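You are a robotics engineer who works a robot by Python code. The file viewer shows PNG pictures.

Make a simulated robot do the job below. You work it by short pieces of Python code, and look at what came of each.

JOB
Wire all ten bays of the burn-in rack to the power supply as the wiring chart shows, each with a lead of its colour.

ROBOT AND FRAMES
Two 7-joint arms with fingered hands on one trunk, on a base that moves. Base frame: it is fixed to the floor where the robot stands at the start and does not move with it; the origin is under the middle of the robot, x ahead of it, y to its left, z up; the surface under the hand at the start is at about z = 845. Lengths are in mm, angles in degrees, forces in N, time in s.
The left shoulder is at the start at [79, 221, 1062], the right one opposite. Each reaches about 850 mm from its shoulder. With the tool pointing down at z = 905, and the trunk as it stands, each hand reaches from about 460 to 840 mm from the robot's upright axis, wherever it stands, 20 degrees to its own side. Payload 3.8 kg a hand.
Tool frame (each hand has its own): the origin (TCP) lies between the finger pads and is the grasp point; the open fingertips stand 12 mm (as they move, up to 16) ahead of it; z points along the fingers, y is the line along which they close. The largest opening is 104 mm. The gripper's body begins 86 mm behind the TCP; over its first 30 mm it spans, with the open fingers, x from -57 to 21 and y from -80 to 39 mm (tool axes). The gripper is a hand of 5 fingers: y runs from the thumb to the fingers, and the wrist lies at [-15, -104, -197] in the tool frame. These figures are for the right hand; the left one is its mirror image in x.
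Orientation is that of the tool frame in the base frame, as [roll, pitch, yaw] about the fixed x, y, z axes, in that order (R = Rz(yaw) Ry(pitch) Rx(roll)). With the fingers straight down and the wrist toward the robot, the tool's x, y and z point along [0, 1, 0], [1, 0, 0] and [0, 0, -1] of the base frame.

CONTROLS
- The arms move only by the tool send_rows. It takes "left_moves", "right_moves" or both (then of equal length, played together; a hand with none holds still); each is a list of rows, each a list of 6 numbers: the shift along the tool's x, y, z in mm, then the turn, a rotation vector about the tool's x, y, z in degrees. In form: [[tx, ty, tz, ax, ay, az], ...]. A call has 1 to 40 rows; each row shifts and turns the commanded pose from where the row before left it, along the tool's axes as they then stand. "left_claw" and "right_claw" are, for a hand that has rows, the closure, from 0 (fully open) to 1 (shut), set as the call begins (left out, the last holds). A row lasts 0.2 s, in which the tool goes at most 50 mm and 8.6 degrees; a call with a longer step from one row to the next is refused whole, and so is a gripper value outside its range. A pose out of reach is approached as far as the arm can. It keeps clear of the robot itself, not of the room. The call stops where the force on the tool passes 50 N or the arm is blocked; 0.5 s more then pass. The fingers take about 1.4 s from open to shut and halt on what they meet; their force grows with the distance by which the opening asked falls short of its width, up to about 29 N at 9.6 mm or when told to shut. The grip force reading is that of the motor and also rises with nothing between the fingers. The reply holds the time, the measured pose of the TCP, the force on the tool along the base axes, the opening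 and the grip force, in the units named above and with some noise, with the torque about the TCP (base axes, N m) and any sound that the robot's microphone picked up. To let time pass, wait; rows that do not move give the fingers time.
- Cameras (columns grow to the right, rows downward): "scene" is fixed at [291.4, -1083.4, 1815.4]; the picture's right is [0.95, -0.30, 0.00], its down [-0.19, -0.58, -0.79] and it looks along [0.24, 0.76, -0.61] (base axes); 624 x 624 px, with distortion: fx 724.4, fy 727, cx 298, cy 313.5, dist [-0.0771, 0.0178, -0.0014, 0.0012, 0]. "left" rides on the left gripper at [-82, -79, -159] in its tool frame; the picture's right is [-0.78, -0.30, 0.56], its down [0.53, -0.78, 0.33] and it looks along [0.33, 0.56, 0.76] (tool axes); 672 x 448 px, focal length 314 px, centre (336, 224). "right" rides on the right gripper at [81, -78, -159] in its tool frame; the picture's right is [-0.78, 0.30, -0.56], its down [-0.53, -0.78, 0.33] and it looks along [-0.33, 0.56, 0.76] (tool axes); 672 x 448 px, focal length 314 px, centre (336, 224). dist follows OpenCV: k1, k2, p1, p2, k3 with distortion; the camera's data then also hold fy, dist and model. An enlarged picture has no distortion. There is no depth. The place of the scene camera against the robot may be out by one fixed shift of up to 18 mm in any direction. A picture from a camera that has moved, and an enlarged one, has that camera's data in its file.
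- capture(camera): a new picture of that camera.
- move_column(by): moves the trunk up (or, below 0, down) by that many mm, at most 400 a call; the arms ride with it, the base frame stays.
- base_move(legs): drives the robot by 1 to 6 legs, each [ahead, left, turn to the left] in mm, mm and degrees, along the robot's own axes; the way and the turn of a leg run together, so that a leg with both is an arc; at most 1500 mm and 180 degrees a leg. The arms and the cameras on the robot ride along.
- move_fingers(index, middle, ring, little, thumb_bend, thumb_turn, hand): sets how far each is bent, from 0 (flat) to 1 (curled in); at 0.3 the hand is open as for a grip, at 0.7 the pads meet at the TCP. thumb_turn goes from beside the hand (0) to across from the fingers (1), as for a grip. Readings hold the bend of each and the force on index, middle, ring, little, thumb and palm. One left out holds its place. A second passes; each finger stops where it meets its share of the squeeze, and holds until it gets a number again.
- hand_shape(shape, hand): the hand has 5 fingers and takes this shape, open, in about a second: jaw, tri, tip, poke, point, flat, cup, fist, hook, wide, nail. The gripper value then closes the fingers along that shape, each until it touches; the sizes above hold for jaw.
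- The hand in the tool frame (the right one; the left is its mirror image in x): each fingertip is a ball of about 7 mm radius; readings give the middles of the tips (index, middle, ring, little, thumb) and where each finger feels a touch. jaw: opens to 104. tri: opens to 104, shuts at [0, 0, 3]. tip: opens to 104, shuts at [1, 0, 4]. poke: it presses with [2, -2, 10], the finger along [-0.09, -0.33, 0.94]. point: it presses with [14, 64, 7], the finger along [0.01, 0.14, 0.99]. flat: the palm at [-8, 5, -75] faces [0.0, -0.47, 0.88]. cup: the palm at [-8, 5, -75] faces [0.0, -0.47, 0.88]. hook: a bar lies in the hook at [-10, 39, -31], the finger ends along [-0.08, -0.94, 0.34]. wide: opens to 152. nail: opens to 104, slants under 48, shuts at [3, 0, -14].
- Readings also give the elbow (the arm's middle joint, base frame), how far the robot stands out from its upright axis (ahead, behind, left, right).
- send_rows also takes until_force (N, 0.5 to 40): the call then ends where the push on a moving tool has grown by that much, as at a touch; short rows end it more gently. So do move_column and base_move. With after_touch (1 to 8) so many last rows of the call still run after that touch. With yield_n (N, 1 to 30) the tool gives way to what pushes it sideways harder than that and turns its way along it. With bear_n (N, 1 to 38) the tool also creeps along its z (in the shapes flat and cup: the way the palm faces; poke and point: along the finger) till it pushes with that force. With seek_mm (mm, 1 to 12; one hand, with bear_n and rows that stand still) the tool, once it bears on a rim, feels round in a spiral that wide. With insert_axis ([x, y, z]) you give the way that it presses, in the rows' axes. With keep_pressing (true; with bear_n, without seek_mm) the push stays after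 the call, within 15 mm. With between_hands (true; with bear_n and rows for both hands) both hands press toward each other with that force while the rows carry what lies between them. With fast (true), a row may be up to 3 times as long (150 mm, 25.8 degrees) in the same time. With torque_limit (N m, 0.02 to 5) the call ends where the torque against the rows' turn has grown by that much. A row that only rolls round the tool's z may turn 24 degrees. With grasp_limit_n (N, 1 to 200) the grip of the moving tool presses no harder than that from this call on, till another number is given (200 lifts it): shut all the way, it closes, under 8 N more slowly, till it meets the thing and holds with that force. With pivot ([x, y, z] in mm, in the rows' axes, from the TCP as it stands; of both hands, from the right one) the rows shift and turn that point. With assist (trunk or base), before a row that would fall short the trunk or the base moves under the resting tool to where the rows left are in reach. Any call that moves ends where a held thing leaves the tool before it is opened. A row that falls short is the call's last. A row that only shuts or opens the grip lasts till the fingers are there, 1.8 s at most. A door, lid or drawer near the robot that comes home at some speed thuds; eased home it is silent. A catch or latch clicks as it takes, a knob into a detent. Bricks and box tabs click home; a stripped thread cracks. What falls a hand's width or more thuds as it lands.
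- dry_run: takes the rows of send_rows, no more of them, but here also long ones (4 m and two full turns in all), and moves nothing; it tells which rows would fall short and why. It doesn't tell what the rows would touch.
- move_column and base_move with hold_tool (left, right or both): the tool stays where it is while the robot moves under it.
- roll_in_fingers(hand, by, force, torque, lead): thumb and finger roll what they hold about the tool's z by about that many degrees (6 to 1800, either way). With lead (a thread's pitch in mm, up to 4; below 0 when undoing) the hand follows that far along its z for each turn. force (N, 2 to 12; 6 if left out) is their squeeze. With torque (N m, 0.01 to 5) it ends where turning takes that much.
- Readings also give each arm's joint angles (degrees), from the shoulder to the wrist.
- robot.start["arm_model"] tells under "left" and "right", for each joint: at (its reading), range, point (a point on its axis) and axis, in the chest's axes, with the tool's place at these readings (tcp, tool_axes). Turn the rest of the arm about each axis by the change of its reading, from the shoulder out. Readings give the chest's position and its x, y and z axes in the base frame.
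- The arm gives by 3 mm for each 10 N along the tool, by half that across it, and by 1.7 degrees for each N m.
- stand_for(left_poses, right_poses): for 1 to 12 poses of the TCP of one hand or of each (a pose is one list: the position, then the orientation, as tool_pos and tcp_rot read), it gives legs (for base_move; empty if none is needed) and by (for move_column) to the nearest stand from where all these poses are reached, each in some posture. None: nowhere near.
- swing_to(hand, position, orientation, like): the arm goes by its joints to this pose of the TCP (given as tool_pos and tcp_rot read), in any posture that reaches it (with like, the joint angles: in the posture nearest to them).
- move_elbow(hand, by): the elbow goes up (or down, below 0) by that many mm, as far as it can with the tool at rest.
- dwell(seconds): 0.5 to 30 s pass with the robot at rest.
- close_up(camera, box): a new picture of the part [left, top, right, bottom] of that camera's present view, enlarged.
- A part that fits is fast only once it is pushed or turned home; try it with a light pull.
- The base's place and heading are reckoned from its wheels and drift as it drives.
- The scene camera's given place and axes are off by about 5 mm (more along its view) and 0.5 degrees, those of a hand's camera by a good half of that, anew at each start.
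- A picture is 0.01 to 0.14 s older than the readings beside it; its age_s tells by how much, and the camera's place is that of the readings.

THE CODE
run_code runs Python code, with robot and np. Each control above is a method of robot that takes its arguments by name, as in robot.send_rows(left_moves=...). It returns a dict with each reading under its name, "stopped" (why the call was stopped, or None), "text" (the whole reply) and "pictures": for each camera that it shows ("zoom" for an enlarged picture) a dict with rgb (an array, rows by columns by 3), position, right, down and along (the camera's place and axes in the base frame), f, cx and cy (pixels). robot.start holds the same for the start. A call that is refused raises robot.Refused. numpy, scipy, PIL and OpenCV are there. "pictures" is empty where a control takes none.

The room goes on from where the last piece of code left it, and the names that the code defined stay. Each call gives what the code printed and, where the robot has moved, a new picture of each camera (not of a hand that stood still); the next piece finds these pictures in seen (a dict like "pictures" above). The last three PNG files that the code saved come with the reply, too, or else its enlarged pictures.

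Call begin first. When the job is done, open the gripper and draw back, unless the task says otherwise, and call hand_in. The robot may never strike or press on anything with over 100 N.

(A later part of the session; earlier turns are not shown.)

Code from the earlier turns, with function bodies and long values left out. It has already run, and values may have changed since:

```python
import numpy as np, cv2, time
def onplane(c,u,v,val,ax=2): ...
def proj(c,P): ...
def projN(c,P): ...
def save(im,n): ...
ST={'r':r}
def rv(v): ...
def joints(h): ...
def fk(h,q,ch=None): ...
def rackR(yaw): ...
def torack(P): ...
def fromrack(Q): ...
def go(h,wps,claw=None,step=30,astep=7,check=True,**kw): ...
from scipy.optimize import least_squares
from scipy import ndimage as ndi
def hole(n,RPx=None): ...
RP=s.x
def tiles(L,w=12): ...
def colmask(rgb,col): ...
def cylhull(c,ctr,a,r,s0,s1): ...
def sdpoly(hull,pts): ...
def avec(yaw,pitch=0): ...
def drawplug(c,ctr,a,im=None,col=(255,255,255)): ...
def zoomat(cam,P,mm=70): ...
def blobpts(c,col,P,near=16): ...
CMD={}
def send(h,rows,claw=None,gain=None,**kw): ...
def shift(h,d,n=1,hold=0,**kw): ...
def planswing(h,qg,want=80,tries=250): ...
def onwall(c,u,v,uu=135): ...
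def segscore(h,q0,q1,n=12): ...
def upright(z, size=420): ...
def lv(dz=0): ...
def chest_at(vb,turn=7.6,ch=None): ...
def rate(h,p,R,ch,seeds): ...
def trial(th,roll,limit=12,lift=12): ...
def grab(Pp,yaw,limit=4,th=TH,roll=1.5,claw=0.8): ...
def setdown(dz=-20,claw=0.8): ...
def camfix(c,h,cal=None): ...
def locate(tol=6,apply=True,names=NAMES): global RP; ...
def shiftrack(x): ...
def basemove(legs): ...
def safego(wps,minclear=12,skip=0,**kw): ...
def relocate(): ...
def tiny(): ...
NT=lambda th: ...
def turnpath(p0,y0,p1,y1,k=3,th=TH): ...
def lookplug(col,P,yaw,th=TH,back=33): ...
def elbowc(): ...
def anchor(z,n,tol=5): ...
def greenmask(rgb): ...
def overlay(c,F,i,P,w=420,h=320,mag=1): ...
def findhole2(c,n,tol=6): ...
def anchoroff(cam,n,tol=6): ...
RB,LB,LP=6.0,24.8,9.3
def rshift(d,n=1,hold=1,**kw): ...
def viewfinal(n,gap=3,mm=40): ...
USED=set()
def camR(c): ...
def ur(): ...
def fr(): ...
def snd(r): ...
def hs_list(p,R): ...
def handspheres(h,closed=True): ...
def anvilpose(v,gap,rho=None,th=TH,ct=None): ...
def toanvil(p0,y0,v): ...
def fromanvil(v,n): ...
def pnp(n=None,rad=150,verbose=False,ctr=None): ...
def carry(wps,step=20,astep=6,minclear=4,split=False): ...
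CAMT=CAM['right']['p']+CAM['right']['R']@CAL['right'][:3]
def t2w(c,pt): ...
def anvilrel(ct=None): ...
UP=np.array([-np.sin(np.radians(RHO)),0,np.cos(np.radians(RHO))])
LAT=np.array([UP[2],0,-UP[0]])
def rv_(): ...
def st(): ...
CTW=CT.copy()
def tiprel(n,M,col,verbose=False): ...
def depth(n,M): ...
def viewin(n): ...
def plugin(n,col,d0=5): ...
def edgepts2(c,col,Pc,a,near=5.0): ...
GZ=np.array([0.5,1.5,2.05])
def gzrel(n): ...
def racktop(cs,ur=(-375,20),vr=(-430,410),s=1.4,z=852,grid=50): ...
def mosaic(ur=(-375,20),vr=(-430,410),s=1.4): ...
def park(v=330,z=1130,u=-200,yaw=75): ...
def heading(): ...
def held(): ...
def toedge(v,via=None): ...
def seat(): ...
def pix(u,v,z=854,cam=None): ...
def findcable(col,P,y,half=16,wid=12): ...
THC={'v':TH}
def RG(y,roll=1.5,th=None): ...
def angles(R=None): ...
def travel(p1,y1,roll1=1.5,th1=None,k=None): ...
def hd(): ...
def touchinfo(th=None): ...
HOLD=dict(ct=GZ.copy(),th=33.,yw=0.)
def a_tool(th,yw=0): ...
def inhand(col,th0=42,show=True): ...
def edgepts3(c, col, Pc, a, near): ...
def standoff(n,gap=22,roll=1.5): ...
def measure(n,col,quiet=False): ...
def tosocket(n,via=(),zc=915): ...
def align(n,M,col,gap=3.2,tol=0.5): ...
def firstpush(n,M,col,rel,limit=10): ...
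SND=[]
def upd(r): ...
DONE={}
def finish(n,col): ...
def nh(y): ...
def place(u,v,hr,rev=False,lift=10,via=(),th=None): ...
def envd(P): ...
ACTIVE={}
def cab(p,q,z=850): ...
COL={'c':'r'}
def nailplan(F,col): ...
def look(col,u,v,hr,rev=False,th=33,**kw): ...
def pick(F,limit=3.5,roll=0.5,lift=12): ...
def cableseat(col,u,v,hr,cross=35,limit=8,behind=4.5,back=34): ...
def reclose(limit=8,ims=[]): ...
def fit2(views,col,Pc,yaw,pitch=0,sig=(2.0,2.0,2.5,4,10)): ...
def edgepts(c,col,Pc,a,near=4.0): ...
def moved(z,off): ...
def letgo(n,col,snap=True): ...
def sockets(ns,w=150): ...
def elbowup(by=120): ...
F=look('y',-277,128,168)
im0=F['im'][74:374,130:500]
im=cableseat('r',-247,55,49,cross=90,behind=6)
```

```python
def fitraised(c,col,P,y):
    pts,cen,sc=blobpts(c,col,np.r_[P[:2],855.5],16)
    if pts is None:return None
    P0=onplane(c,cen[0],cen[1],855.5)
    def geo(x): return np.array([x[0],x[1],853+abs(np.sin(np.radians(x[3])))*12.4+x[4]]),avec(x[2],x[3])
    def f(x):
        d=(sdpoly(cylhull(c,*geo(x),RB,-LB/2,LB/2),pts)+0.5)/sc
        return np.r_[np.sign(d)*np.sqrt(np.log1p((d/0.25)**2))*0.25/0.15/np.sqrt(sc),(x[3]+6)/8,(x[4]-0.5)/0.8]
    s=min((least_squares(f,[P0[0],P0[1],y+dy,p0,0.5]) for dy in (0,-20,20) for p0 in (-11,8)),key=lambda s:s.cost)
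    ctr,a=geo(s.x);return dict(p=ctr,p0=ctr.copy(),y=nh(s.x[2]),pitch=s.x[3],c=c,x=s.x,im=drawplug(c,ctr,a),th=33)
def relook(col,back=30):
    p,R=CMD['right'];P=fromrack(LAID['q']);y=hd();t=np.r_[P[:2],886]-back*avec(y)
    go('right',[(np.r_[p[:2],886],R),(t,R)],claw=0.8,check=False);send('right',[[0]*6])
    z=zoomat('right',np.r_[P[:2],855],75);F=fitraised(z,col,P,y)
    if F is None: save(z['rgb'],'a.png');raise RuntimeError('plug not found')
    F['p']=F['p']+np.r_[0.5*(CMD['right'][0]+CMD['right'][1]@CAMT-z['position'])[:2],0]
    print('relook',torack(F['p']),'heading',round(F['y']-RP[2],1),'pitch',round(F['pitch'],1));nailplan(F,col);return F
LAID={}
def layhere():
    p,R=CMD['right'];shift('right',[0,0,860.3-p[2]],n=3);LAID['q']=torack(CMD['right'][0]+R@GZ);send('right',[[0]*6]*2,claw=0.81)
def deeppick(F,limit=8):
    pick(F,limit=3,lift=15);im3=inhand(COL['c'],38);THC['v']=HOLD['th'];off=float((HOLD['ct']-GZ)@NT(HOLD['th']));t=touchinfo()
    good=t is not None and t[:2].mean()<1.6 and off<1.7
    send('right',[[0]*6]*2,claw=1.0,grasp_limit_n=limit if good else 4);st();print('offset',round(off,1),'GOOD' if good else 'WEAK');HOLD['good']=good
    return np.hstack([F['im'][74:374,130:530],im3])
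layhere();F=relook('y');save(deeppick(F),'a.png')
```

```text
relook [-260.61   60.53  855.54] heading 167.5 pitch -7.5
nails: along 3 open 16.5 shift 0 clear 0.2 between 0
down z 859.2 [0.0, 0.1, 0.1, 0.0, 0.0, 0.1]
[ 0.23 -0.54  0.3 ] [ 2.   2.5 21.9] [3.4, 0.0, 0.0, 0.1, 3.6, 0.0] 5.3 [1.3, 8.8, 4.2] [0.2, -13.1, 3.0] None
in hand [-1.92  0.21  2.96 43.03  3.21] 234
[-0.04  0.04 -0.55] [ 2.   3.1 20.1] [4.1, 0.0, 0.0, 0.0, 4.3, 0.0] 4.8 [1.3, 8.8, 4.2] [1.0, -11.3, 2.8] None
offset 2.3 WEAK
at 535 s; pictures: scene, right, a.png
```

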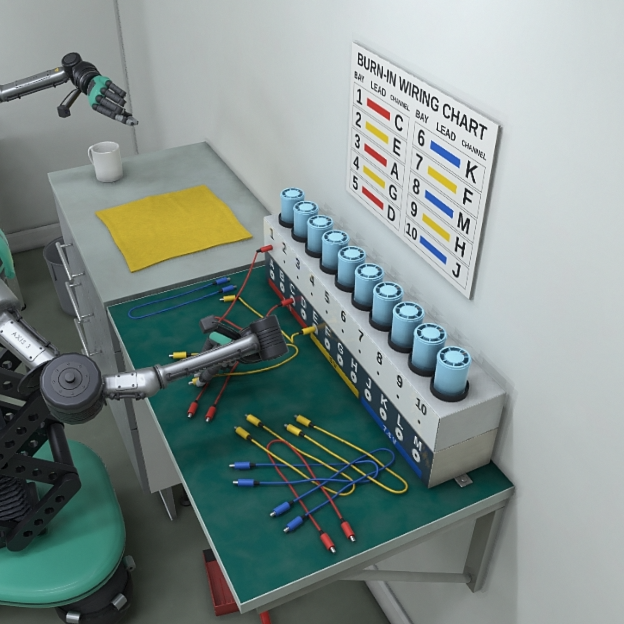

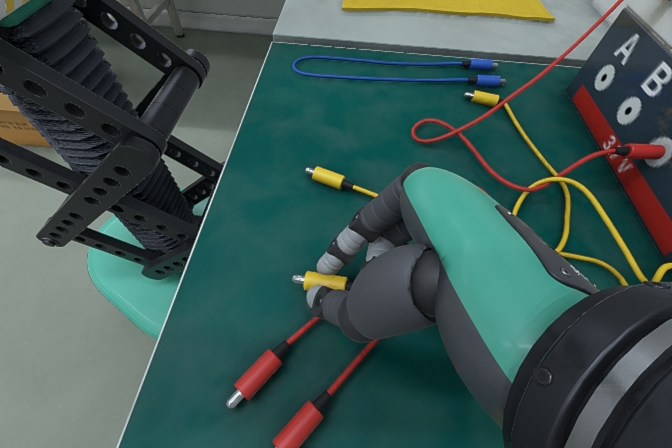

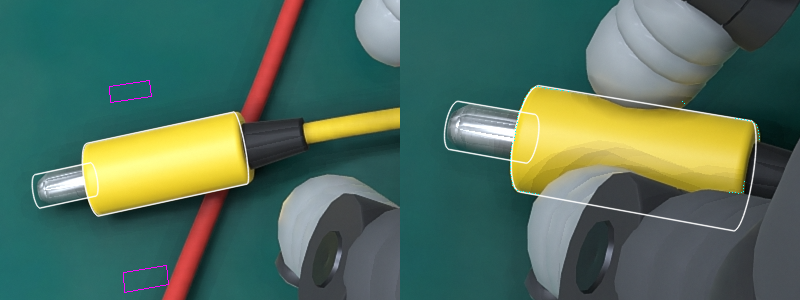

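```python
def toedge(v,via=None):
    p0=CMD['right'][0];q=torack(p0);y0=hd();y1=RP[2]+90;th=float(np.clip(HOLD['th'],31,38))
    low=fromrack([min(q[0],-70),q[1],max(q[2],890)]);mid=fromrack([-75,v-10,1035]);w=[(low,RG(y0))]+(via or [])
    low=w[-1][0];k=max(3,int(np.ceil(abs(y1-y0)/45)))
    w+=[(low+(mid-low)*t,RG(y0+(y1-y0)*min(1,1.4*t),1.5-23.5*t*t)) for t in np.linspace(0,1,k+1)[1:]]+[anvilpose(v,12,ct=CTW)[:2]]
    carry(w,step=22);send('right',[[0]*6])
    if not held():raise RuntimeError('lost on the way')
def seat():
    THC['v']=33;e=anvilrel(CTW);rshift((-1.3-e[0])*LAT-(e[1]-2.5)*UP,n=2,hold=1);e=anvilrel(CTW);log=[e]
    for i in range(10):
        r=rshift(0.6*(-1.3-e[0])*LAT-(1.5 if e[1]>-1.5 else 1.0)*UP,n=1,hold=2,grasp_limit_n=1.5);e=anvilrel(CTW);t=touchinfo();log.append(np.r_[e,np.linalg.norm(fr()),t[:2] if t is not None else [9,9]])
        if r['stopped']:raise RuntimeError(r['stopped'])
        if e[1]<-4.0 or np.linalg.norm(fr())>9:break
    print('seat',[np.round(l,1).tolist() for l in log[-4:]])
    send('right',[[0]*6]*3,claw=1.0,grasp_limit_n=4);rshift(12*UP+[0,0,2],n=3,hold=0)
    if not held():raise RuntimeError('lost at the edge')
    im=inhand(COL['c'],34);off=float((HOLD['ct']-GZ)@NT(HOLD['th']));send('right',[[0]*6]*2,claw=1.0,grasp_limit_n=8 if abs(off)<1.9 else 4.5);st();print('offset',round(off,1))
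    return im
def offedge():
    v=torack(CMD['right'][0])[1];carry([(fromrack([-85,v-10,1035]),RG(RP[2]+90,-20))])
toedge(60);im=seat();offedge()
tosocket('F',via=[(-130,40,960)]);M=measure('F','y');save(np.hstack([im,M['im']]),'a.png')
```

```text
seat [[-1.2, -0.8, 5.5, 1.2, 2.2], [-0.5, -3.2, 5.0, -1.2, 1.8], [-1.1, -3.9, 4.4, -0.6, 1.1], [-2.1, -7.5, 2.0, -1.9, -1.4]]
in hand [ 0.53  0.99 -1.03 38.27 -3.05] 477
[-0.01 -0.23 -0.51] [-0.8 -3.  21.1] [3.4, 0.0, 0.0, 0.1, 3.5, 0.0] 3.6 [1.9, 8.6, 4.3] [0.6, -12.5, 4.0] None
offset -2.4
SOUND ['heard: thud']
STOPPED stopped in row 1 (right hand): the held thing left the tool; the commanded pose is now the measured one
Traceback (most recent call last):
  File "code96", line 23, in <module>
    tosocket('F',via=[(-130,40,960)]);M=measure('F','y');save(np.hstack([im,M['im']]),'a.png')
    ~~~~~~~~^^^^^^^^^^^^^^^^^^^^^^^^^
  File "code78", line 56, in tosocket
    carry(w+[so]);send('right',[[0]*6]);st()
    ~~~~~^^^^^^^^
  File "code55", line 28, in carry
    go('right',wps,step=step,astep=astep,check=False)
    ~~^^^^^^^^^^^^^^^^^^^^^^^^^^^^^^^^^^^^^^^^^^^^^^^
  File "code10", line 10, in go
    if r['stopped']: print('STOPPED',r['stopped']);raise RuntimeError('stopped')
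                                                   ^^^^^^^^^^^^^^^^^^^^^^^^^^^^^
RuntimeError: stopped
at 552 s; pictures: scene, right, 2551_zoom.png, 2553_zoom.png, 2558_zoom.png
```

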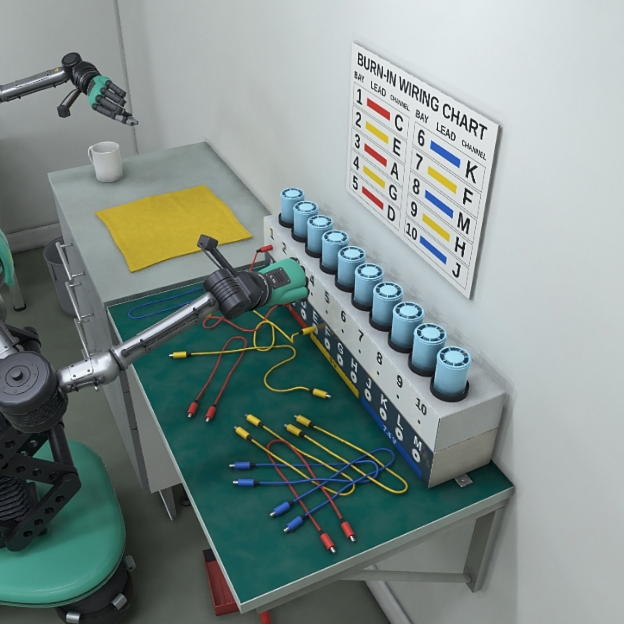

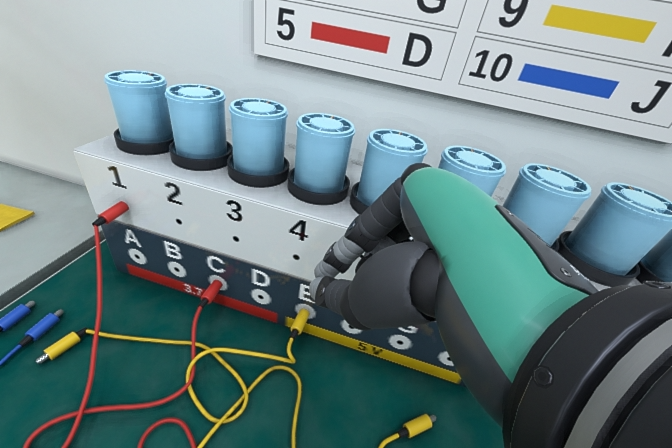

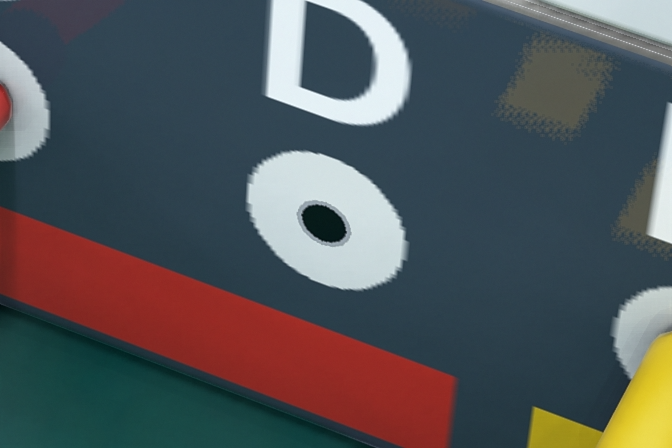

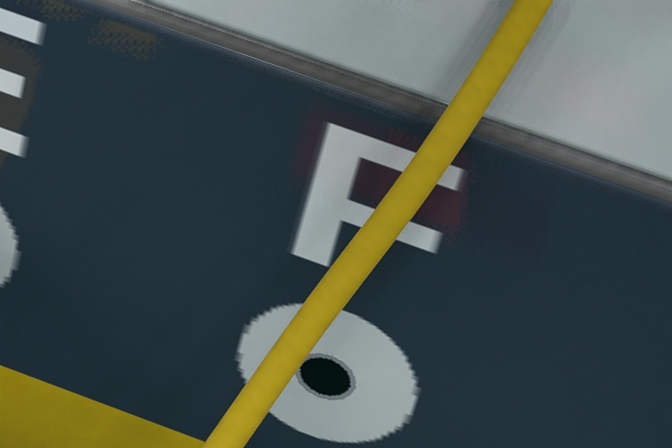

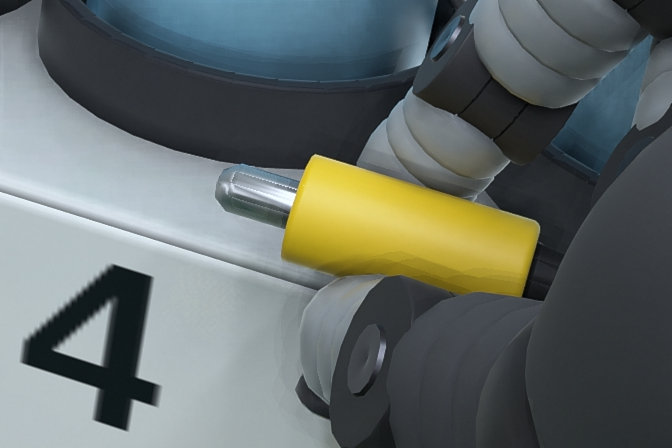

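```python
send('right',[[0]*6]*2,claw=0.8)
carry(travel(fromrack([-150,250,1120]),80,th1=50),step=30,astep=7)
save(mosaic(vr=(-250,330)),'b.png')
```

```text
at 555 s; pictures: scene, right, b.png
```

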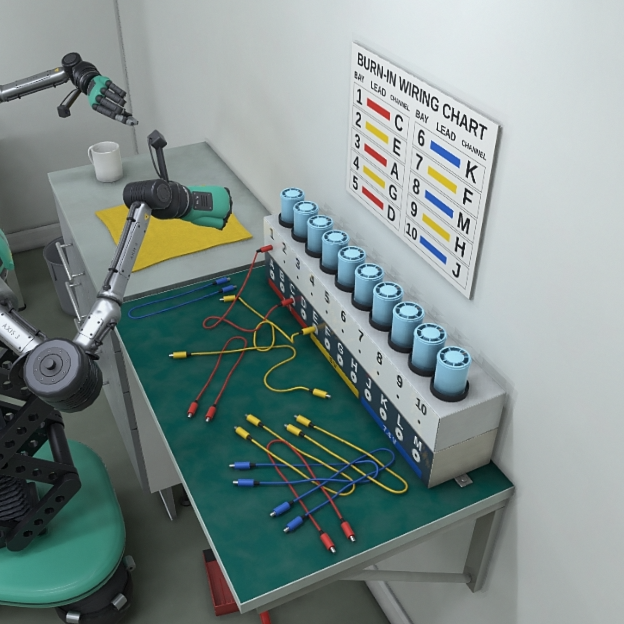

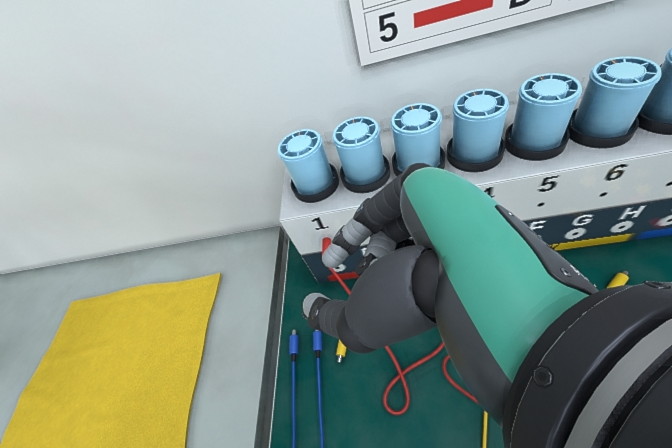

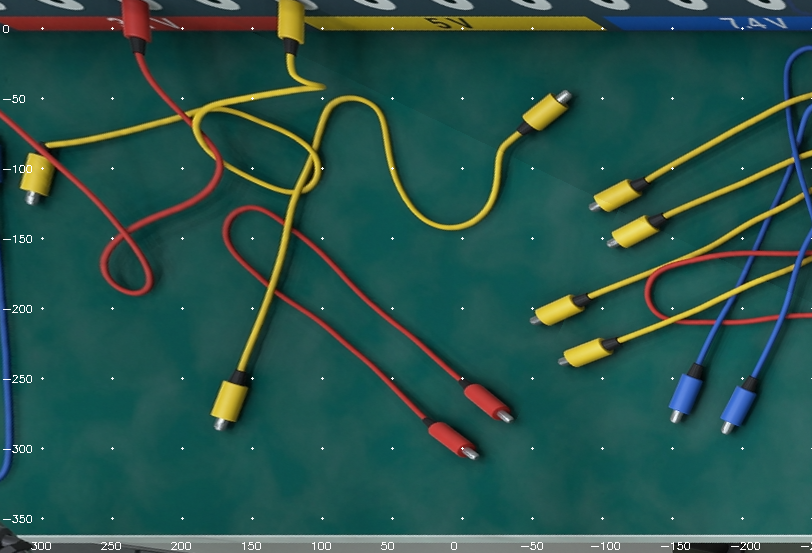

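```python
def nailplan(F,col):
    z=F['c'];y=F['y'];a=avec(y);b=np.cross([0,0,1.],a);s=4;P=np.r_[F['p0'][:2],850.];raised='pitch' in F;pit=F.get('pitch',0)
    A,B=np.meshgrid(np.arange(25,-25,-1/s),np.arange(-35,35,1/s));W=P+A[...,None]*a+B[...,None]*b
    u,v=projN(z,W);m=(colmask(z['rgb'],'r')|colmask(z['rgb'],'y')|colmask(z['rgb'],'b')).astype(np.uint8)
    own=np.zeros_like(m);cv2.fillConvexPoly(own,np.round(cylhull(z,F['p0'],avec(y,pit),RB+0.7,-LB/2-0.8,LB/2+0.8)).astype(np.int32),1);m[own>0]=0
    m=cv2.morphologyEx(m,cv2.MORPH_OPEN,np.ones((5,5),np.uint8));ob=cv2.remap(m,u,v,cv2.INTER_NEAREST)>0
    D=ndi.distance_transform_edt(~ob)/s if ob.any() else np.full(ob.shape,20.);best=None
    for al in (0,-1.5,1.5,-3,3,-4.5,-6,-7.5) if raised else (0,-1.5,1.5,-3,3,-4.5):
      h=F['p0'][2]-853+al*np.sin(np.radians(pit))
      for w in (20,18,16.5,23,26,29):
        for sh in (0,-1.5,1.5,-3,3) if not raised else (0,):
            if w/2-abs(sh)<8.2:continue
            c=20;between=0
            for sg in (1,-1):
                lat=sh+sg*(w/2+8.5);zone=(A>al-1)&(A<al+6)&(np.abs(B-lat)<1.6);c=min(c,D[zone].min())
                between+=ob[(A>al-2)&(A<al+6)&(sg*B>11)&(sg*B<sg*lat)].sum()/s/s>3
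            sc=min(c,3.0)-(0.5 if raised else 0.8)*between-0.1*abs(al)-0.04*abs(w-20)-0.12*abs(sh)+(1.5*min(h,3.5) if raised else 0)
            if best is None or sc>best[0]:best=(sc,al,w,sh,c,between,h)
    _,al,w,sh,c,btw,h=best;im=F['im']
    for sg in (1,-1):
        q=[proj(z,P+(al+i)*a+(sh+sg*(w/2+8.5)+j)*b) for i,j in ((-1,-1.6),(6,-1.6),(6,1.6),(-1,1.6))];cv2.polylines(im,[np.round(q).astype(np.int32)],True,(255,0,255),1)
    print('nails: along',al,'open',w,'shift',sh,'clear',round(c,1),'between',btw,'raised',round(h,1));F['plan']=(al,w,sh,c)
def pick(F,limit=3.5,roll=0.5,lift=12):
    al,w,sh,c=F['plan'];claw=0.7+(31.5-w)/100.
    y=F['y'];th=F['th'];THC['v']=th;Rg=RG(y,roll,th);a=avec(y);Pc=np.array([F['p'][0],F['p'][1],855.5])+al*a+sh*np.cross([0,0,1.],a)
    Gp=np.array([0.3,0.6,3.2])
    go('right',[(Pc+[0,0,22]-Rg@Gp,Rg),(Pc+[0,0,5]-Rg@Gp,Rg)],claw=claw)
    r=shift('right',[0,0,-12],n=8,until_force=2.5)
    for i in range(4):
        r=shift('right',[0,0,-1.5],n=1,hold=2)
        if fr()[2]>1.6:break
    z0=r['right_tool_pos'][2];print('down z',z0,r['right_finger forces'])
    if z0>859.8 and fk('right',joints('right'))[0][2]>860.3: raise RuntimeError('fingers stand on something')
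    if sh: shift('right',-sh*np.cross([0,0,1.],a),n=1,claw=1.0,grasp_limit_n=limit)
    r=send('right',[[0]*6]*4,claw=1.0,grasp_limit_n=limit)
    r=shift('right',[0,0,lift],n=3,hold=0);st()
    if not held():raise RuntimeError('not held')
def lay(col,u,v,hr,cross=35,behind=4.0,back=36,via=()):
    P=fromrack([u,v,849.8]);yc=hr+RP[2];y=nh(yc+cross);Rg=RG(y,0.5);t=P-back*avec(y)-Rg@GZ;t[2]=871
    carry([(fromrack(q[:3]),RG(nh(q[3]+RP[2]),0.5)) for q in via]+(travel(t,y,0.5) if not via else [(t,Rg)]),step=15,astep=5,minclear=0);send('right',[[0]*6])
    if not held():raise RuntimeError('lost on the way')
    d,y2,im=findcable(col,P,yc,half=16,wid=14)
    if d is None: save(im,'a.png');raise RuntimeError('cable not found')
    p,R=CMD['right'];Pw=p+R@CAMT+d;print('cable',torack(Pw),round(y2-RP[2],1))
    tgt=Pw+behind*avec(y)-R@GZ;tgt[2]=860.2
    go('right',[(np.r_[tgt[:2],868],R),(tgt,R)],step=12,astep=5,check=False)
    LAID['q']=torack(CMD['right'][0]+R@GZ);send('right',[[0]*6]*2,claw=0.82)
F=look('y',-60,-60,-50);pick(F)
lay('y',-85,52,-8,cross=35);F=relook('y');save(deeppick(F),'a.png')
```

```text
look [-63.25 -59.83 853.  ] hand heading -50.8 inl 0.94
nails: along 0 open 20 shift 0 clear 20 between 0 raised 0.0
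down z 857.5 [1.6, 0.0, 0.0, 0.1, 1.8, 0.1]
[ 0.38 -0.15 -0.4 ] [ 1.4  1.9 21.7] [2.8, 0.1, 0.0, 0.1, 2.9, 0.0] 4.9 [1.2, 8.9, 4.8] [-0.3, -12.8, 3.4] None
cable [-85.59  59.83 850.16] 5.0
relook [-81.79  64.69 855.93] heading 37.2 pitch 7.3
nails: along 3 open 20 shift 0 clear 5.7 between 0 raised 3.3
down z 858.4 [0.0, 0.0, 0.0, 0.1, 2.3, 0.0]
[0.31 0.06 0.1 ] [ 0.4  1.3 23.7] [3.6, 0.1, 0.0, 0.0, 3.6, 0.0] 6.1 [0.8, 10.1, 4.2] [0.5, -13.6, 2.9] None
in hand [-2.2   1.58  2.94 32.27 -0.23] 304
[ 0.23  0.12 -0.16] [ 0.4  1.6 23.7] [3.6, 0.1, 0.1, 0.0, 3.7, 0.1] 6.1 [0.8, 10.1, 4.2] [0.5, -13.6, 2.9] None
offset 2.2 WEAK
at 581 s; pictures: scene, right, a.png
```

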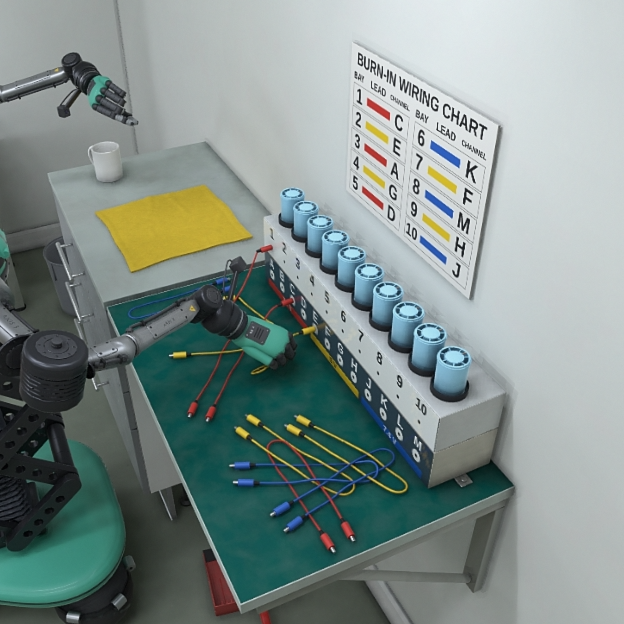

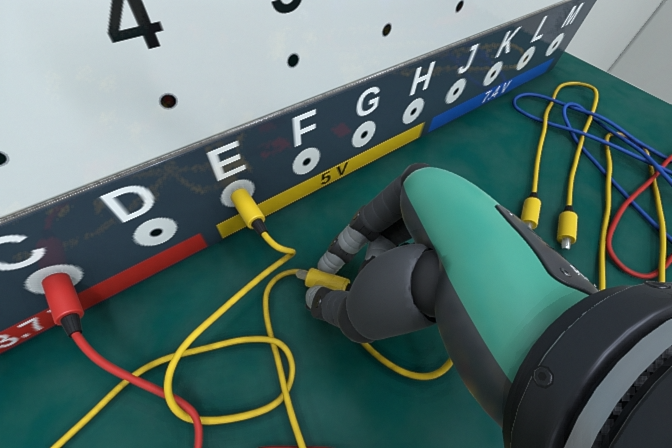

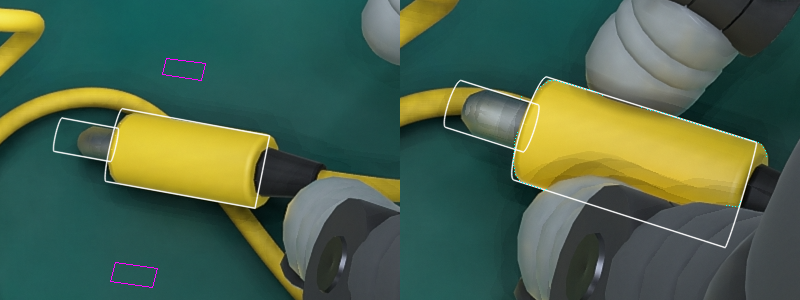

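```python
HOLD.update(ct=np.array([-2.2,1.5,0.5]),th=42.,yw=0.);THC['v']=42
send('right',[[0]*6],claw=1.0,grasp_limit_n=6)
ACTIVE['n']='F'
def tosocket(n,via=(),zc=905):
    so=standoff(n);p0=CMD['right'][0];y0,t0,r0=angles();y1,t1,r1=angles(so[1]);e=so[0]-avec(RP[2])*30;e[2]=max(e[2]+10,zc)
    pts=[np.r_[p0[:2],max(p0[2],min(zc,895))]]+[fromrack(v) for v in via]+[e]
    L=np.r_[0,np.cumsum([np.linalg.norm(b-a) for a,b in zip(pts,pts[1:])])];w=[(pts[0],CMD['right'][1])]
    k=max(2,int(np.ceil(abs(y1-y0)/40)))
    for s_ in sorted(set(np.round(np.r_[L[1:],np.linspace(0,L[-1],k+1)[1:]],3))):
        t=s_/L[-1];w.append((np.array([np.interp(s_,L,[p[i] for p in pts]) for i in range(3)]),RG(y0+(y1-y0)*t,r0+(r1-r0)*t,t0+(t1-t0)*t)))
    ACTIVE['n']=n;carry(w+[so]);send('right',[[0]*6]);st()
    if not held():raise RuntimeError('lost on the way')
tosocket('F');M=measure('F','y');save(M['im'],'a.png')
```

```text
[-0.12  0.16 -0.6 ] [ 1.3  1.2 23.7] [3.4, 0.0, 0.0, 0.0, 3.6, 0.0] 6.1 [0.8, 10.1, 4.2] [0.5, -13.6, 2.9] None
F tip rel [-15.94  -0.69  -1.78] yaw -5.1 pitch -1.6 sd [0.09 0.1  0.24 0.65 1.46] n [23.8 13.9] pnp ['4', '5', '6', '7', 'F', 'G', 'H'] scene True hold [-2.34  1.38  2.34] 43.2
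at 585 s; pictures: scene, right, a.png
```

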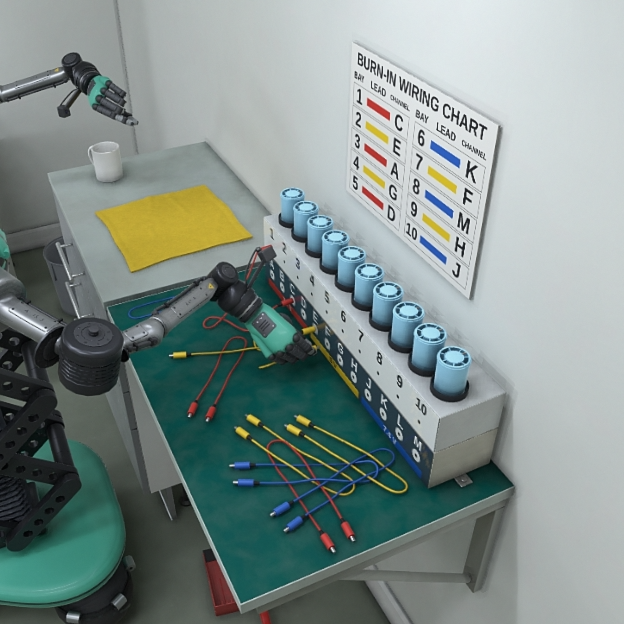

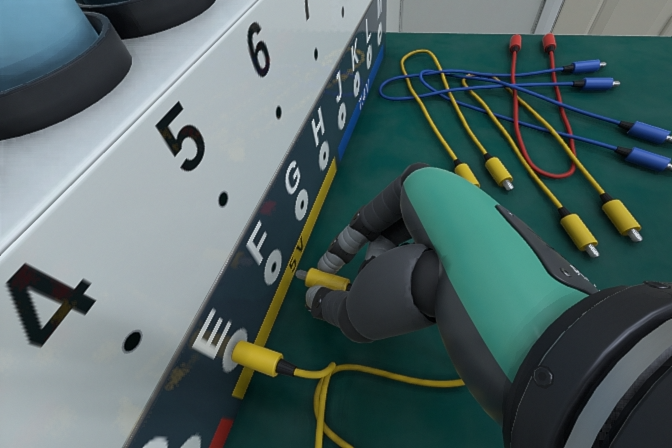

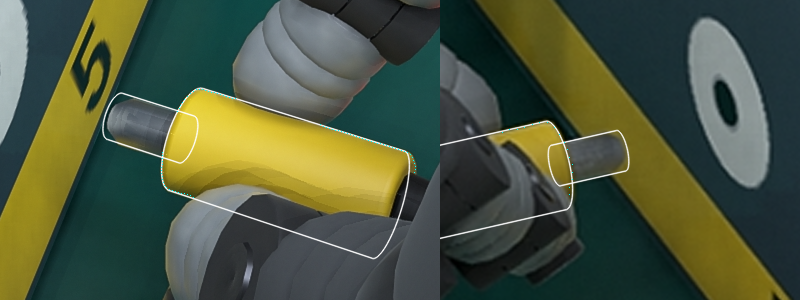

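```python
def standoff(n,gap=26,roll=1.5):
    Rg=RG(RP[2]-np.clip(HOLD['yw'],-6,6),roll,float(np.clip(HOLD['th'],33,54)));a=Rg@a_tool(HOLD['th'],HOLD['yw'])
    return hole(n)-avec(RP[2])*gap-a*(LP+LB/2)-Rg@HOLD['ct'],Rg
def snapped(n0): return any('snap' in str(s) for s in SND[n0:])
def firstpush(n,M,col,rel,limit=10):
    send('right',[[0]*6],claw=1.0,grasp_limit_n=min(limit,7))
    r=rshift([-rel[0]+3.5,-0.5*rel[1],-0.5*rel[2]],n=5,hold=2,until_force=5.5);log=[]
    for i in range(5):
        x,im,c_=plugin(n,col,4);log.append((np.round(fr(),1).tolist(),np.round(x,1).tolist()))
        if not held() or fr()[0]<-6.0:break
        f=fr();r=rshift([1.8,np.clip(0.25*f[1],-1,1),np.clip(0.25*f[2],-1,1)],n=1,hold=2,grasp_limit_n=limit)
    print('push',log);return x,im,c_
def finish(n,col):
    USED.add(n);THC['v']=angles()[1];bay=n.isdigit()
    rshift([max(-3,0.3*fr()[0]),0,0],hold=0,grasp_limit_n=4);send('right',[[0]*6]*2,claw=0.83)
    x,im,c_=plugin(n,col,4.5);cr=torack(c_)-torack(hole(n));print('released',x,cr)
    if x[0]<(1.2 if bay else 2.5) or np.hypot(cr[1],cr[2])>4.5: save(im,'a.png');raise RuntimeError('plug not in')
    tg=np.array([cr[0]-3.5,0.4*cr[1],0.4*cr[2]])
    for i in range(4):
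        g=gzrel(n)
        if abs(g[0]-tg[0])<1.5 and np.hypot(*(g-tg)[1:])<0.8:break
        rshift((tg-g)*(0.95 if i==0 else 0.6),hold=1)
    send('right',[[0]*6]*6,claw=1.0,grasp_limit_n=25);t=touchinfo();n0=len(SND);log=[]
    for i in range(9):
        d=5 if i==0 else 2.2;f=fr();r=rshift([d,np.clip(0.2*f[1],-1,1),np.clip(0.2*f[2],-1,1)],n=2,hold=2);log.append(round(float(fr()[0]),1))
        if snapped(n0) or r['stopped'] or fr()[0]<-21 or not held():break
    print('regrip',t,'final',log,'snap',snapped(n0))
    if not snapped(n0): save(viewin(n),'a.png');raise RuntimeError('no snap')
    letgo(n,col)
def insert(n,col,M):
    rel=align(n,M,col);n0=len(SND);x,im,c_=firstpush(n,M,col,rel)
    if snapped(n0):return letgo(n,col)
    if not held() or x[0]<(1.5 if n.isdigit() else 3.0): save(np.hstack([im,viewin(n)[:,420:]]),'a.png');raise RuntimeError('not started')
    finish(n,col)
def aside(v=300): carry(travel(fromrack([-150,v,1120]),70,th1=50),step=35,astep=7)
insert('F','y',M);aside();save(np.vstack([np.pad(sockets(['F']),((0,0),(0,454),(0,0))),mosaic(vr=(-100,410))]),'a.png')
```

```text
align [[-5.9, 0.8, 0.7], [-3.8, 0.1, 0.1]]
push [([-3.1, -0.7, 0.2], [2.6, 5.5, 5.6]), ([-4.2, -1.4, 0.2], [2.7, 8.1, 4.1]), ([-6.4, -0.9, 0.6], [2.7, 9.7, 3.2])]
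Traceback (most recent call last):
  File "code100", line 37, in <module>
    insert('F','y',M);aside();save(np.vstack([np.pad(sockets(['F']),((0,0),(0,454),(0,0))),mosaic(vr=(-100,410))]),'a.png')
    ~~~~~~^^^^^^^^^^^
  File "code100", line 34, in insert
    if not held() or x[0]<(1.5 if n.isdigit() else 3.0): save(np.hstack([im,viewin(n)[:,420:]]),'a.png');raise RuntimeError('not started')
                                                                                                         ^^^^^^^^^^^^^^^^^^^^^^^^^^^^^^^^^
RuntimeError: not started
at 590 s; pictures: scene, right, a.png
```

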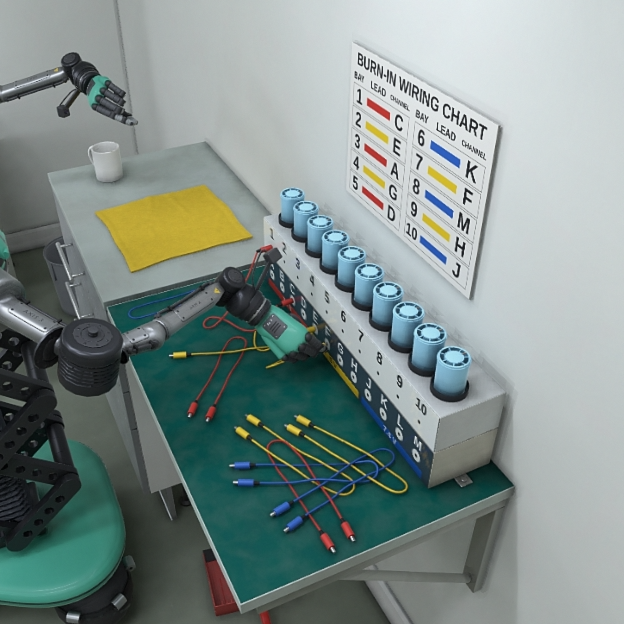

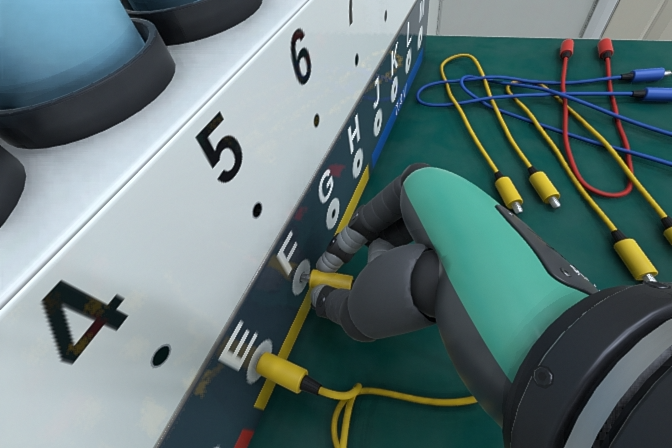

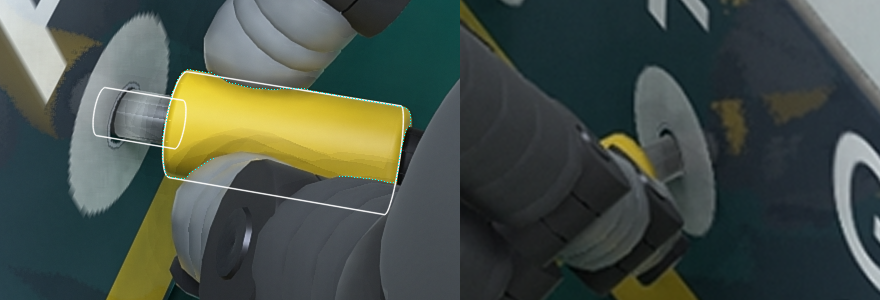

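```python
import inspect
x,im,c_=plugin('F','y',3);print(x,fr());save(np.hstack([im,viewin('F')[:,420:]]),'a.png')
```

```text
[2.74 9.63 3.19] [-6.43 -0.86  0.6 ]
at 590 s; pictures: a.png
```

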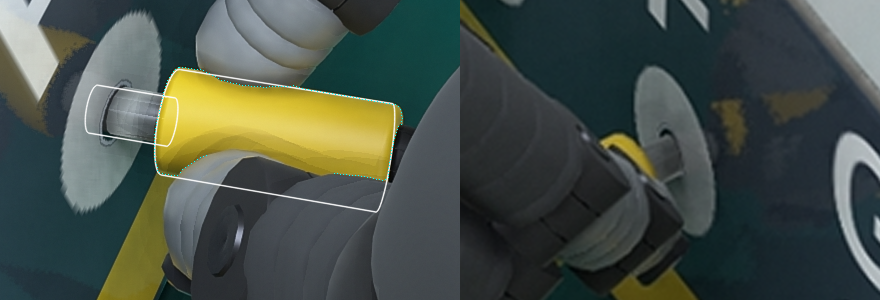

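```python
def straighten(n,x,frac=0.8):
    a=avec(RP[2]+x[1],x[2]);w=np.degrees(np.cross(a,avec(RP[2])))*frac
    p,R=CMD['right'];H=hole(n);Rn=rv(w)@R;pn=H+rv(w)@(p-H)
    go('right',[(pn,Rn)],step=3,astep=2,check=False);send('right',[[0]*6]*2)
straighten('F',x);x,im,c_=plugin('F','y',3.5);print(x,fr(),angles());st()
save(np.hstack([im,viewin('F')[:,420:]]),'a.png')
```

```text
[3.55 2.69 0.42] [-4.95 -1.4   0.52] (np.float64(5.138542312412866), np.float64(41.15437426617308), np.float64(1.4926622126719669))
[-4.95 -1.4   0.52] [ 0.7 -1.5 19.7] [10.9, 0.0, 0.0, 0.0, 9.8, 0.1] 4.7 [1.9, 9.9, 4.3] [-3.2, -9.8, 3.4] None
at 592 s; pictures: scene, right, a.png
```

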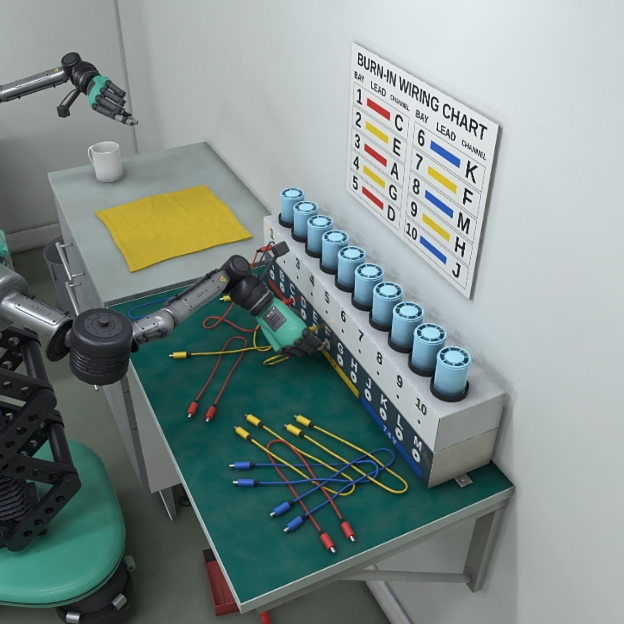

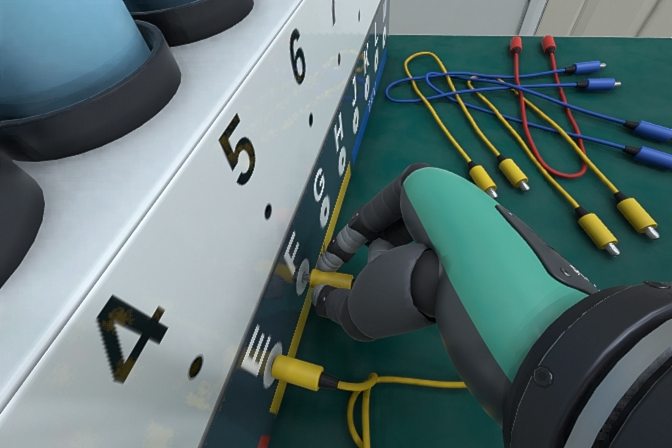

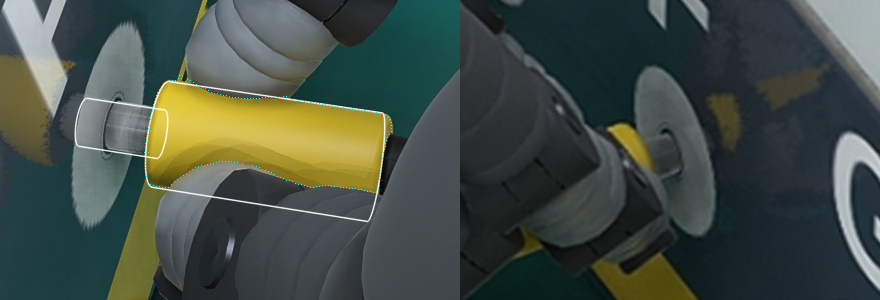

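```python
n0=len(SND)
for i in range(3):
    f=fr();rshift([1.6,np.clip(0.25*f[1],-1,1),np.clip(0.25*f[2],-1,1)],n=1,hold=2,grasp_limit_n=12)
    x,im,c_=plugin('F','y',4.5);print(x,fr(),touchinfo(),snapped(n0))
    if snapped(n0) or x[0]>4.4 or fr()[0]<-8.5 or not held():break
save(np.hstack([im,viewin('F')[:,420:]]),'a.png')
```

```text
[3.83 2.41 0.38] [-5.9  -1.43  0.92] [ 1.  -0.2 19.8] False
[ 4.23  4.37 -0.55] [-7.97 -1.27  0.69] [ 0.4 -2.2 20.6] False
[ 4.35  4.87 -0.71] [-9.42 -0.96  1.14] [ 1.4 -0.6 20.6] False
at 594 s; pictures: scene, a.png
```

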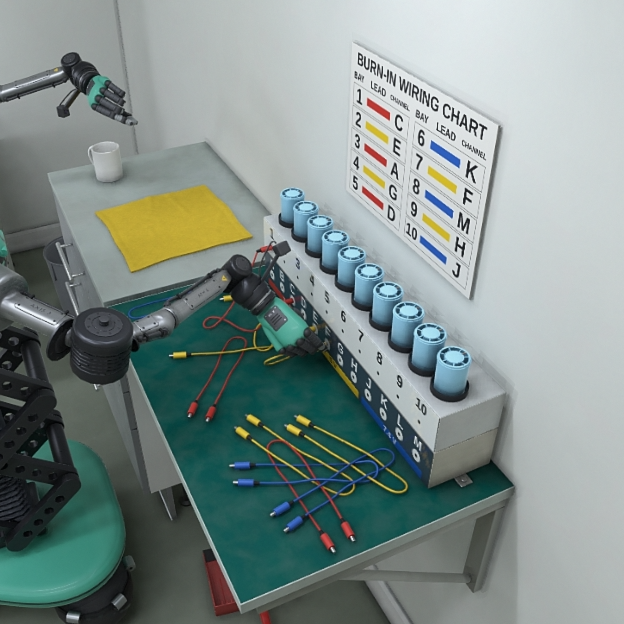

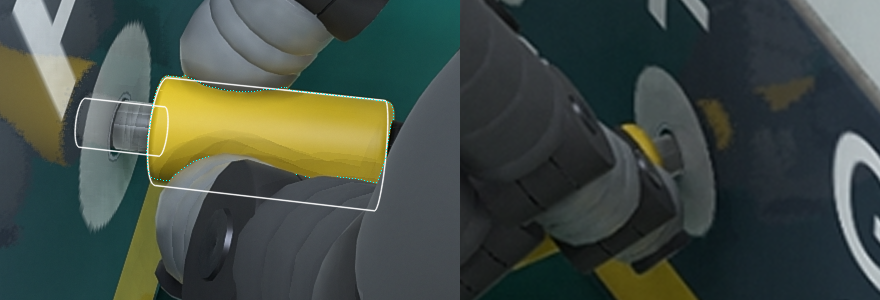

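```python
n0=len(SND);straighten('F',x,0.9);x,im,c_=plugin('F','y',4.5);print(x,fr(),snapped(n0))
if snapped(n0): letgo('F','y')
else: finish('F','y')
print(DONE,USED);save(sockets(['C','E','F','1']),'a.png')
```

```text
[ 4.68  2.57 -0.95] [-8.54 -0.61  0.71] False
released [4.98 0.33 0.45] [-16.72  -0.11  -0.15]
regrip [ 0.2 -0.4 20.8] final [-6.2, -8.5, -11.4, -13.9, -15.2, -16.0, -17.5, -18.2] snap False
Traceback (most recent call last):
  File "code105", line 3, in <module>
    else: finish('F','y')
          ~~~~~~^^^^^^^^^
  File "code100", line 29, in finish
    if not snapped(n0): save(viewin(n),'a.png');raise RuntimeError('no snap')
                                                ^^^^^^^^^^^^^^^^^^^^^^^^^^^^^
RuntimeError: no snap
at 621 s; pictures: scene, right, a.png
```

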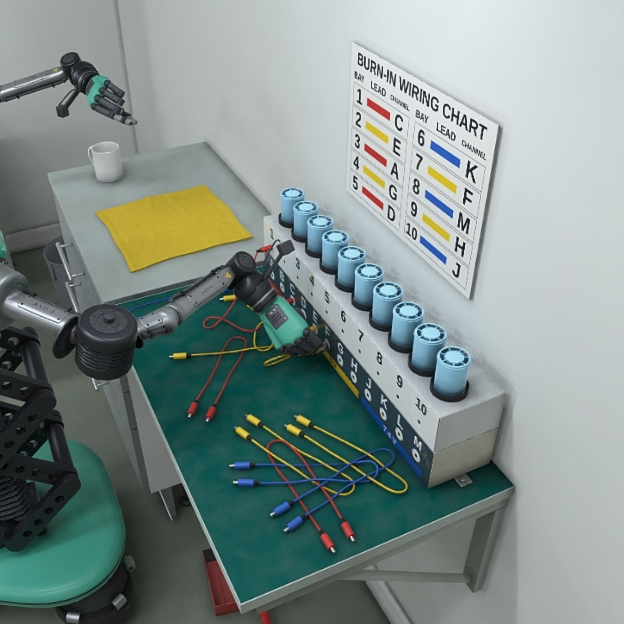

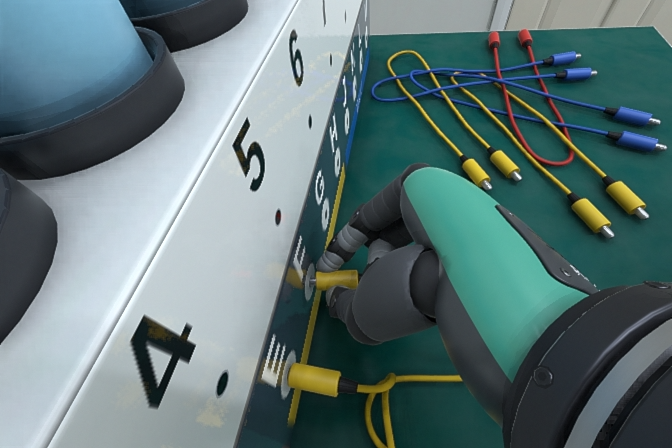

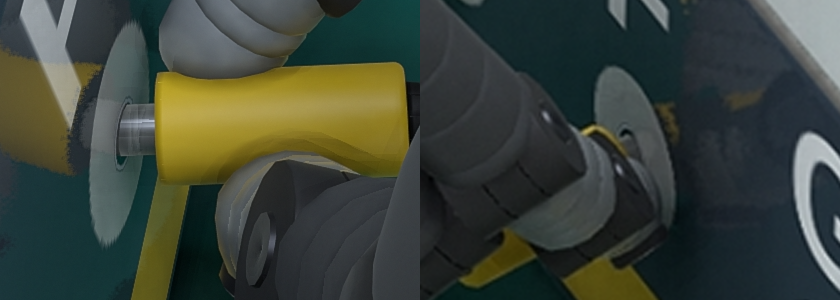

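```python
st();print(ST['r']['text'][-1500:]);x,im,c_=plugin('F','y',5);print(x,gzrel('F'),angles());save(im,'a.png')
```

```text
[-18.2   -0.2    0.94] [ 1.1 -1.9 16.5] [21.0, 0.0, 0.0, 0.0, 24.1, 0.1] 7.4 [2.2, 9.3, 2.5] [-11.3, -7.2, 0.4] None
t_tool_pos: [407.6, 556.0, 1151.3]
left_tcp_rot: [146.0, -52.6, 8.1]
left_ft_force: [-0.2, -0.3, 0.1]
left_mean force: [0.23, -0.2, 0.1]
left_wrist_torque: [0.01, -0.01, -0.02]
left_width: 18.8
left_grip_force: 0.1
left_shape: tip
left_bend: [0.62, 0.93, 0.95, 0.96, 0.63, 1.0]
left_finger forces: [0.1, 0.0, 0.0, 0.1, 0.1, 0.1]
left_fingertips: [[-0.3, 17.8, 3.6], [8.7, -3.2, -47.0], [25.5, -7.0, -55.3], [35.9, -7.4, -62.7], [0.0, -18.3, 3.2]]
left_joint angles: [57.7, 88.0, -35.7, 104.3, -18.7, 62.7, 58.3]
left_elbow: [-11.4, 757.6, 1148.5]
right_tool_pos: [674.0, -48.9, 890.7]
right_tcp_rot: [-178.0, -41.3, -1.1]
right_ft_force: [-17.8, -2.8, 0.8]
right_mean force: [-18.01, -2.65, 0.94]
right_wrist_torque: [0.05, 0.03, -0.18]
right_width: 7.4
right_grip_force: 25.4
right_shape: tip
right_bend: [0.69, 1.0, 1.0, 1.0, 0.68, 1.0]
right_finger forces: [21.0, 0.0, 0.0, 0.0, 24.1, 0.1]
right_fingertips: [[2.2, 9.3, 2.5], [-8.3, -3.5, -58.7], [-24.4, -4.5, -65.5], [-37.5, -6.1, -70.2], [-11.3, -7.2, 0.4]]
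right_touch: [[0.7, 6.6, 2.6], -, -, -, [-8.7, -3.2, 0.2]]
right_joint angles: [76.8, 48.0, -78.8, 83.0, 24.5, -85.7, 151.4]
right_elbow: [271.3, -143.5, 1078.9]
right joints allow a turn about the tool's z of: [110.0, -120.0]
trunk travel left (down, up): [-225.0, 231.0]
robot x, y, heading: [-35.9, 241.8, 7.5]
stands out: [679.0, 331.0, 572.0, 490.0]
chest position: [-25.1, 242.0, 1153.0]
chest axes: [[0.9826, 0.1241, -0.138], [-0.1253, 0.9921, -0.0001], [0.1369, 0.0174, 0.9904]]
[ 4.6   7.85 -3.72] [-8.59 -1.46  2.05] (np.float64(0.4758184960292482), np.float64(41.46935298815881), np.float64(1.5689348927634434))
at 621 s; pictures: a.png
```

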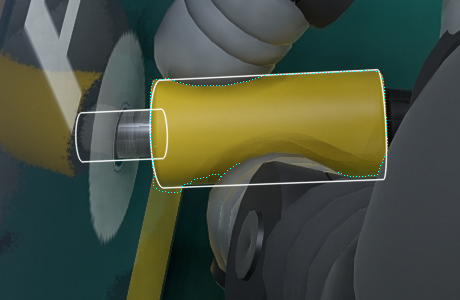

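```python
def tq(n):
    r=ST['r'];F=np.array(r.get('right_mean force',r['right_ft_force']));T=np.array(r['right_wrist_torque'])*1000
    return np.round((T+np.cross(np.array(r['right_tool_pos'])-hole(n),F))@rackR(RP[2]))
n0=len(SND)
rshift([-9,0,0],n=2,hold=0,grasp_limit_n=4);print(fr());send('right',[[0]*6]*3,claw=0.82)
x,im,c_=plugin('F','y',4.5);print(x,gzrel('F'),fr(),tq('F'),ST['r']['right_fingertips'],SND[n0:]);save(im,'a.png')
```

```text
[-4.36 -0.11  1.2 ]
[5.25 3.19 3.37] [-9.41 -0.29  2.12] [-1.85 -0.25  0.54] [-11.  66.  65.] [[0.2, 17.1, 4.4], [-9.6, -3.4, -47.4], [-25.1, -7.6, -54.4], [-36.3, -8.1, -62.2], [-1.0, -17.8, 3.0]] []
at 624 s; pictures: scene, right, a.png
```

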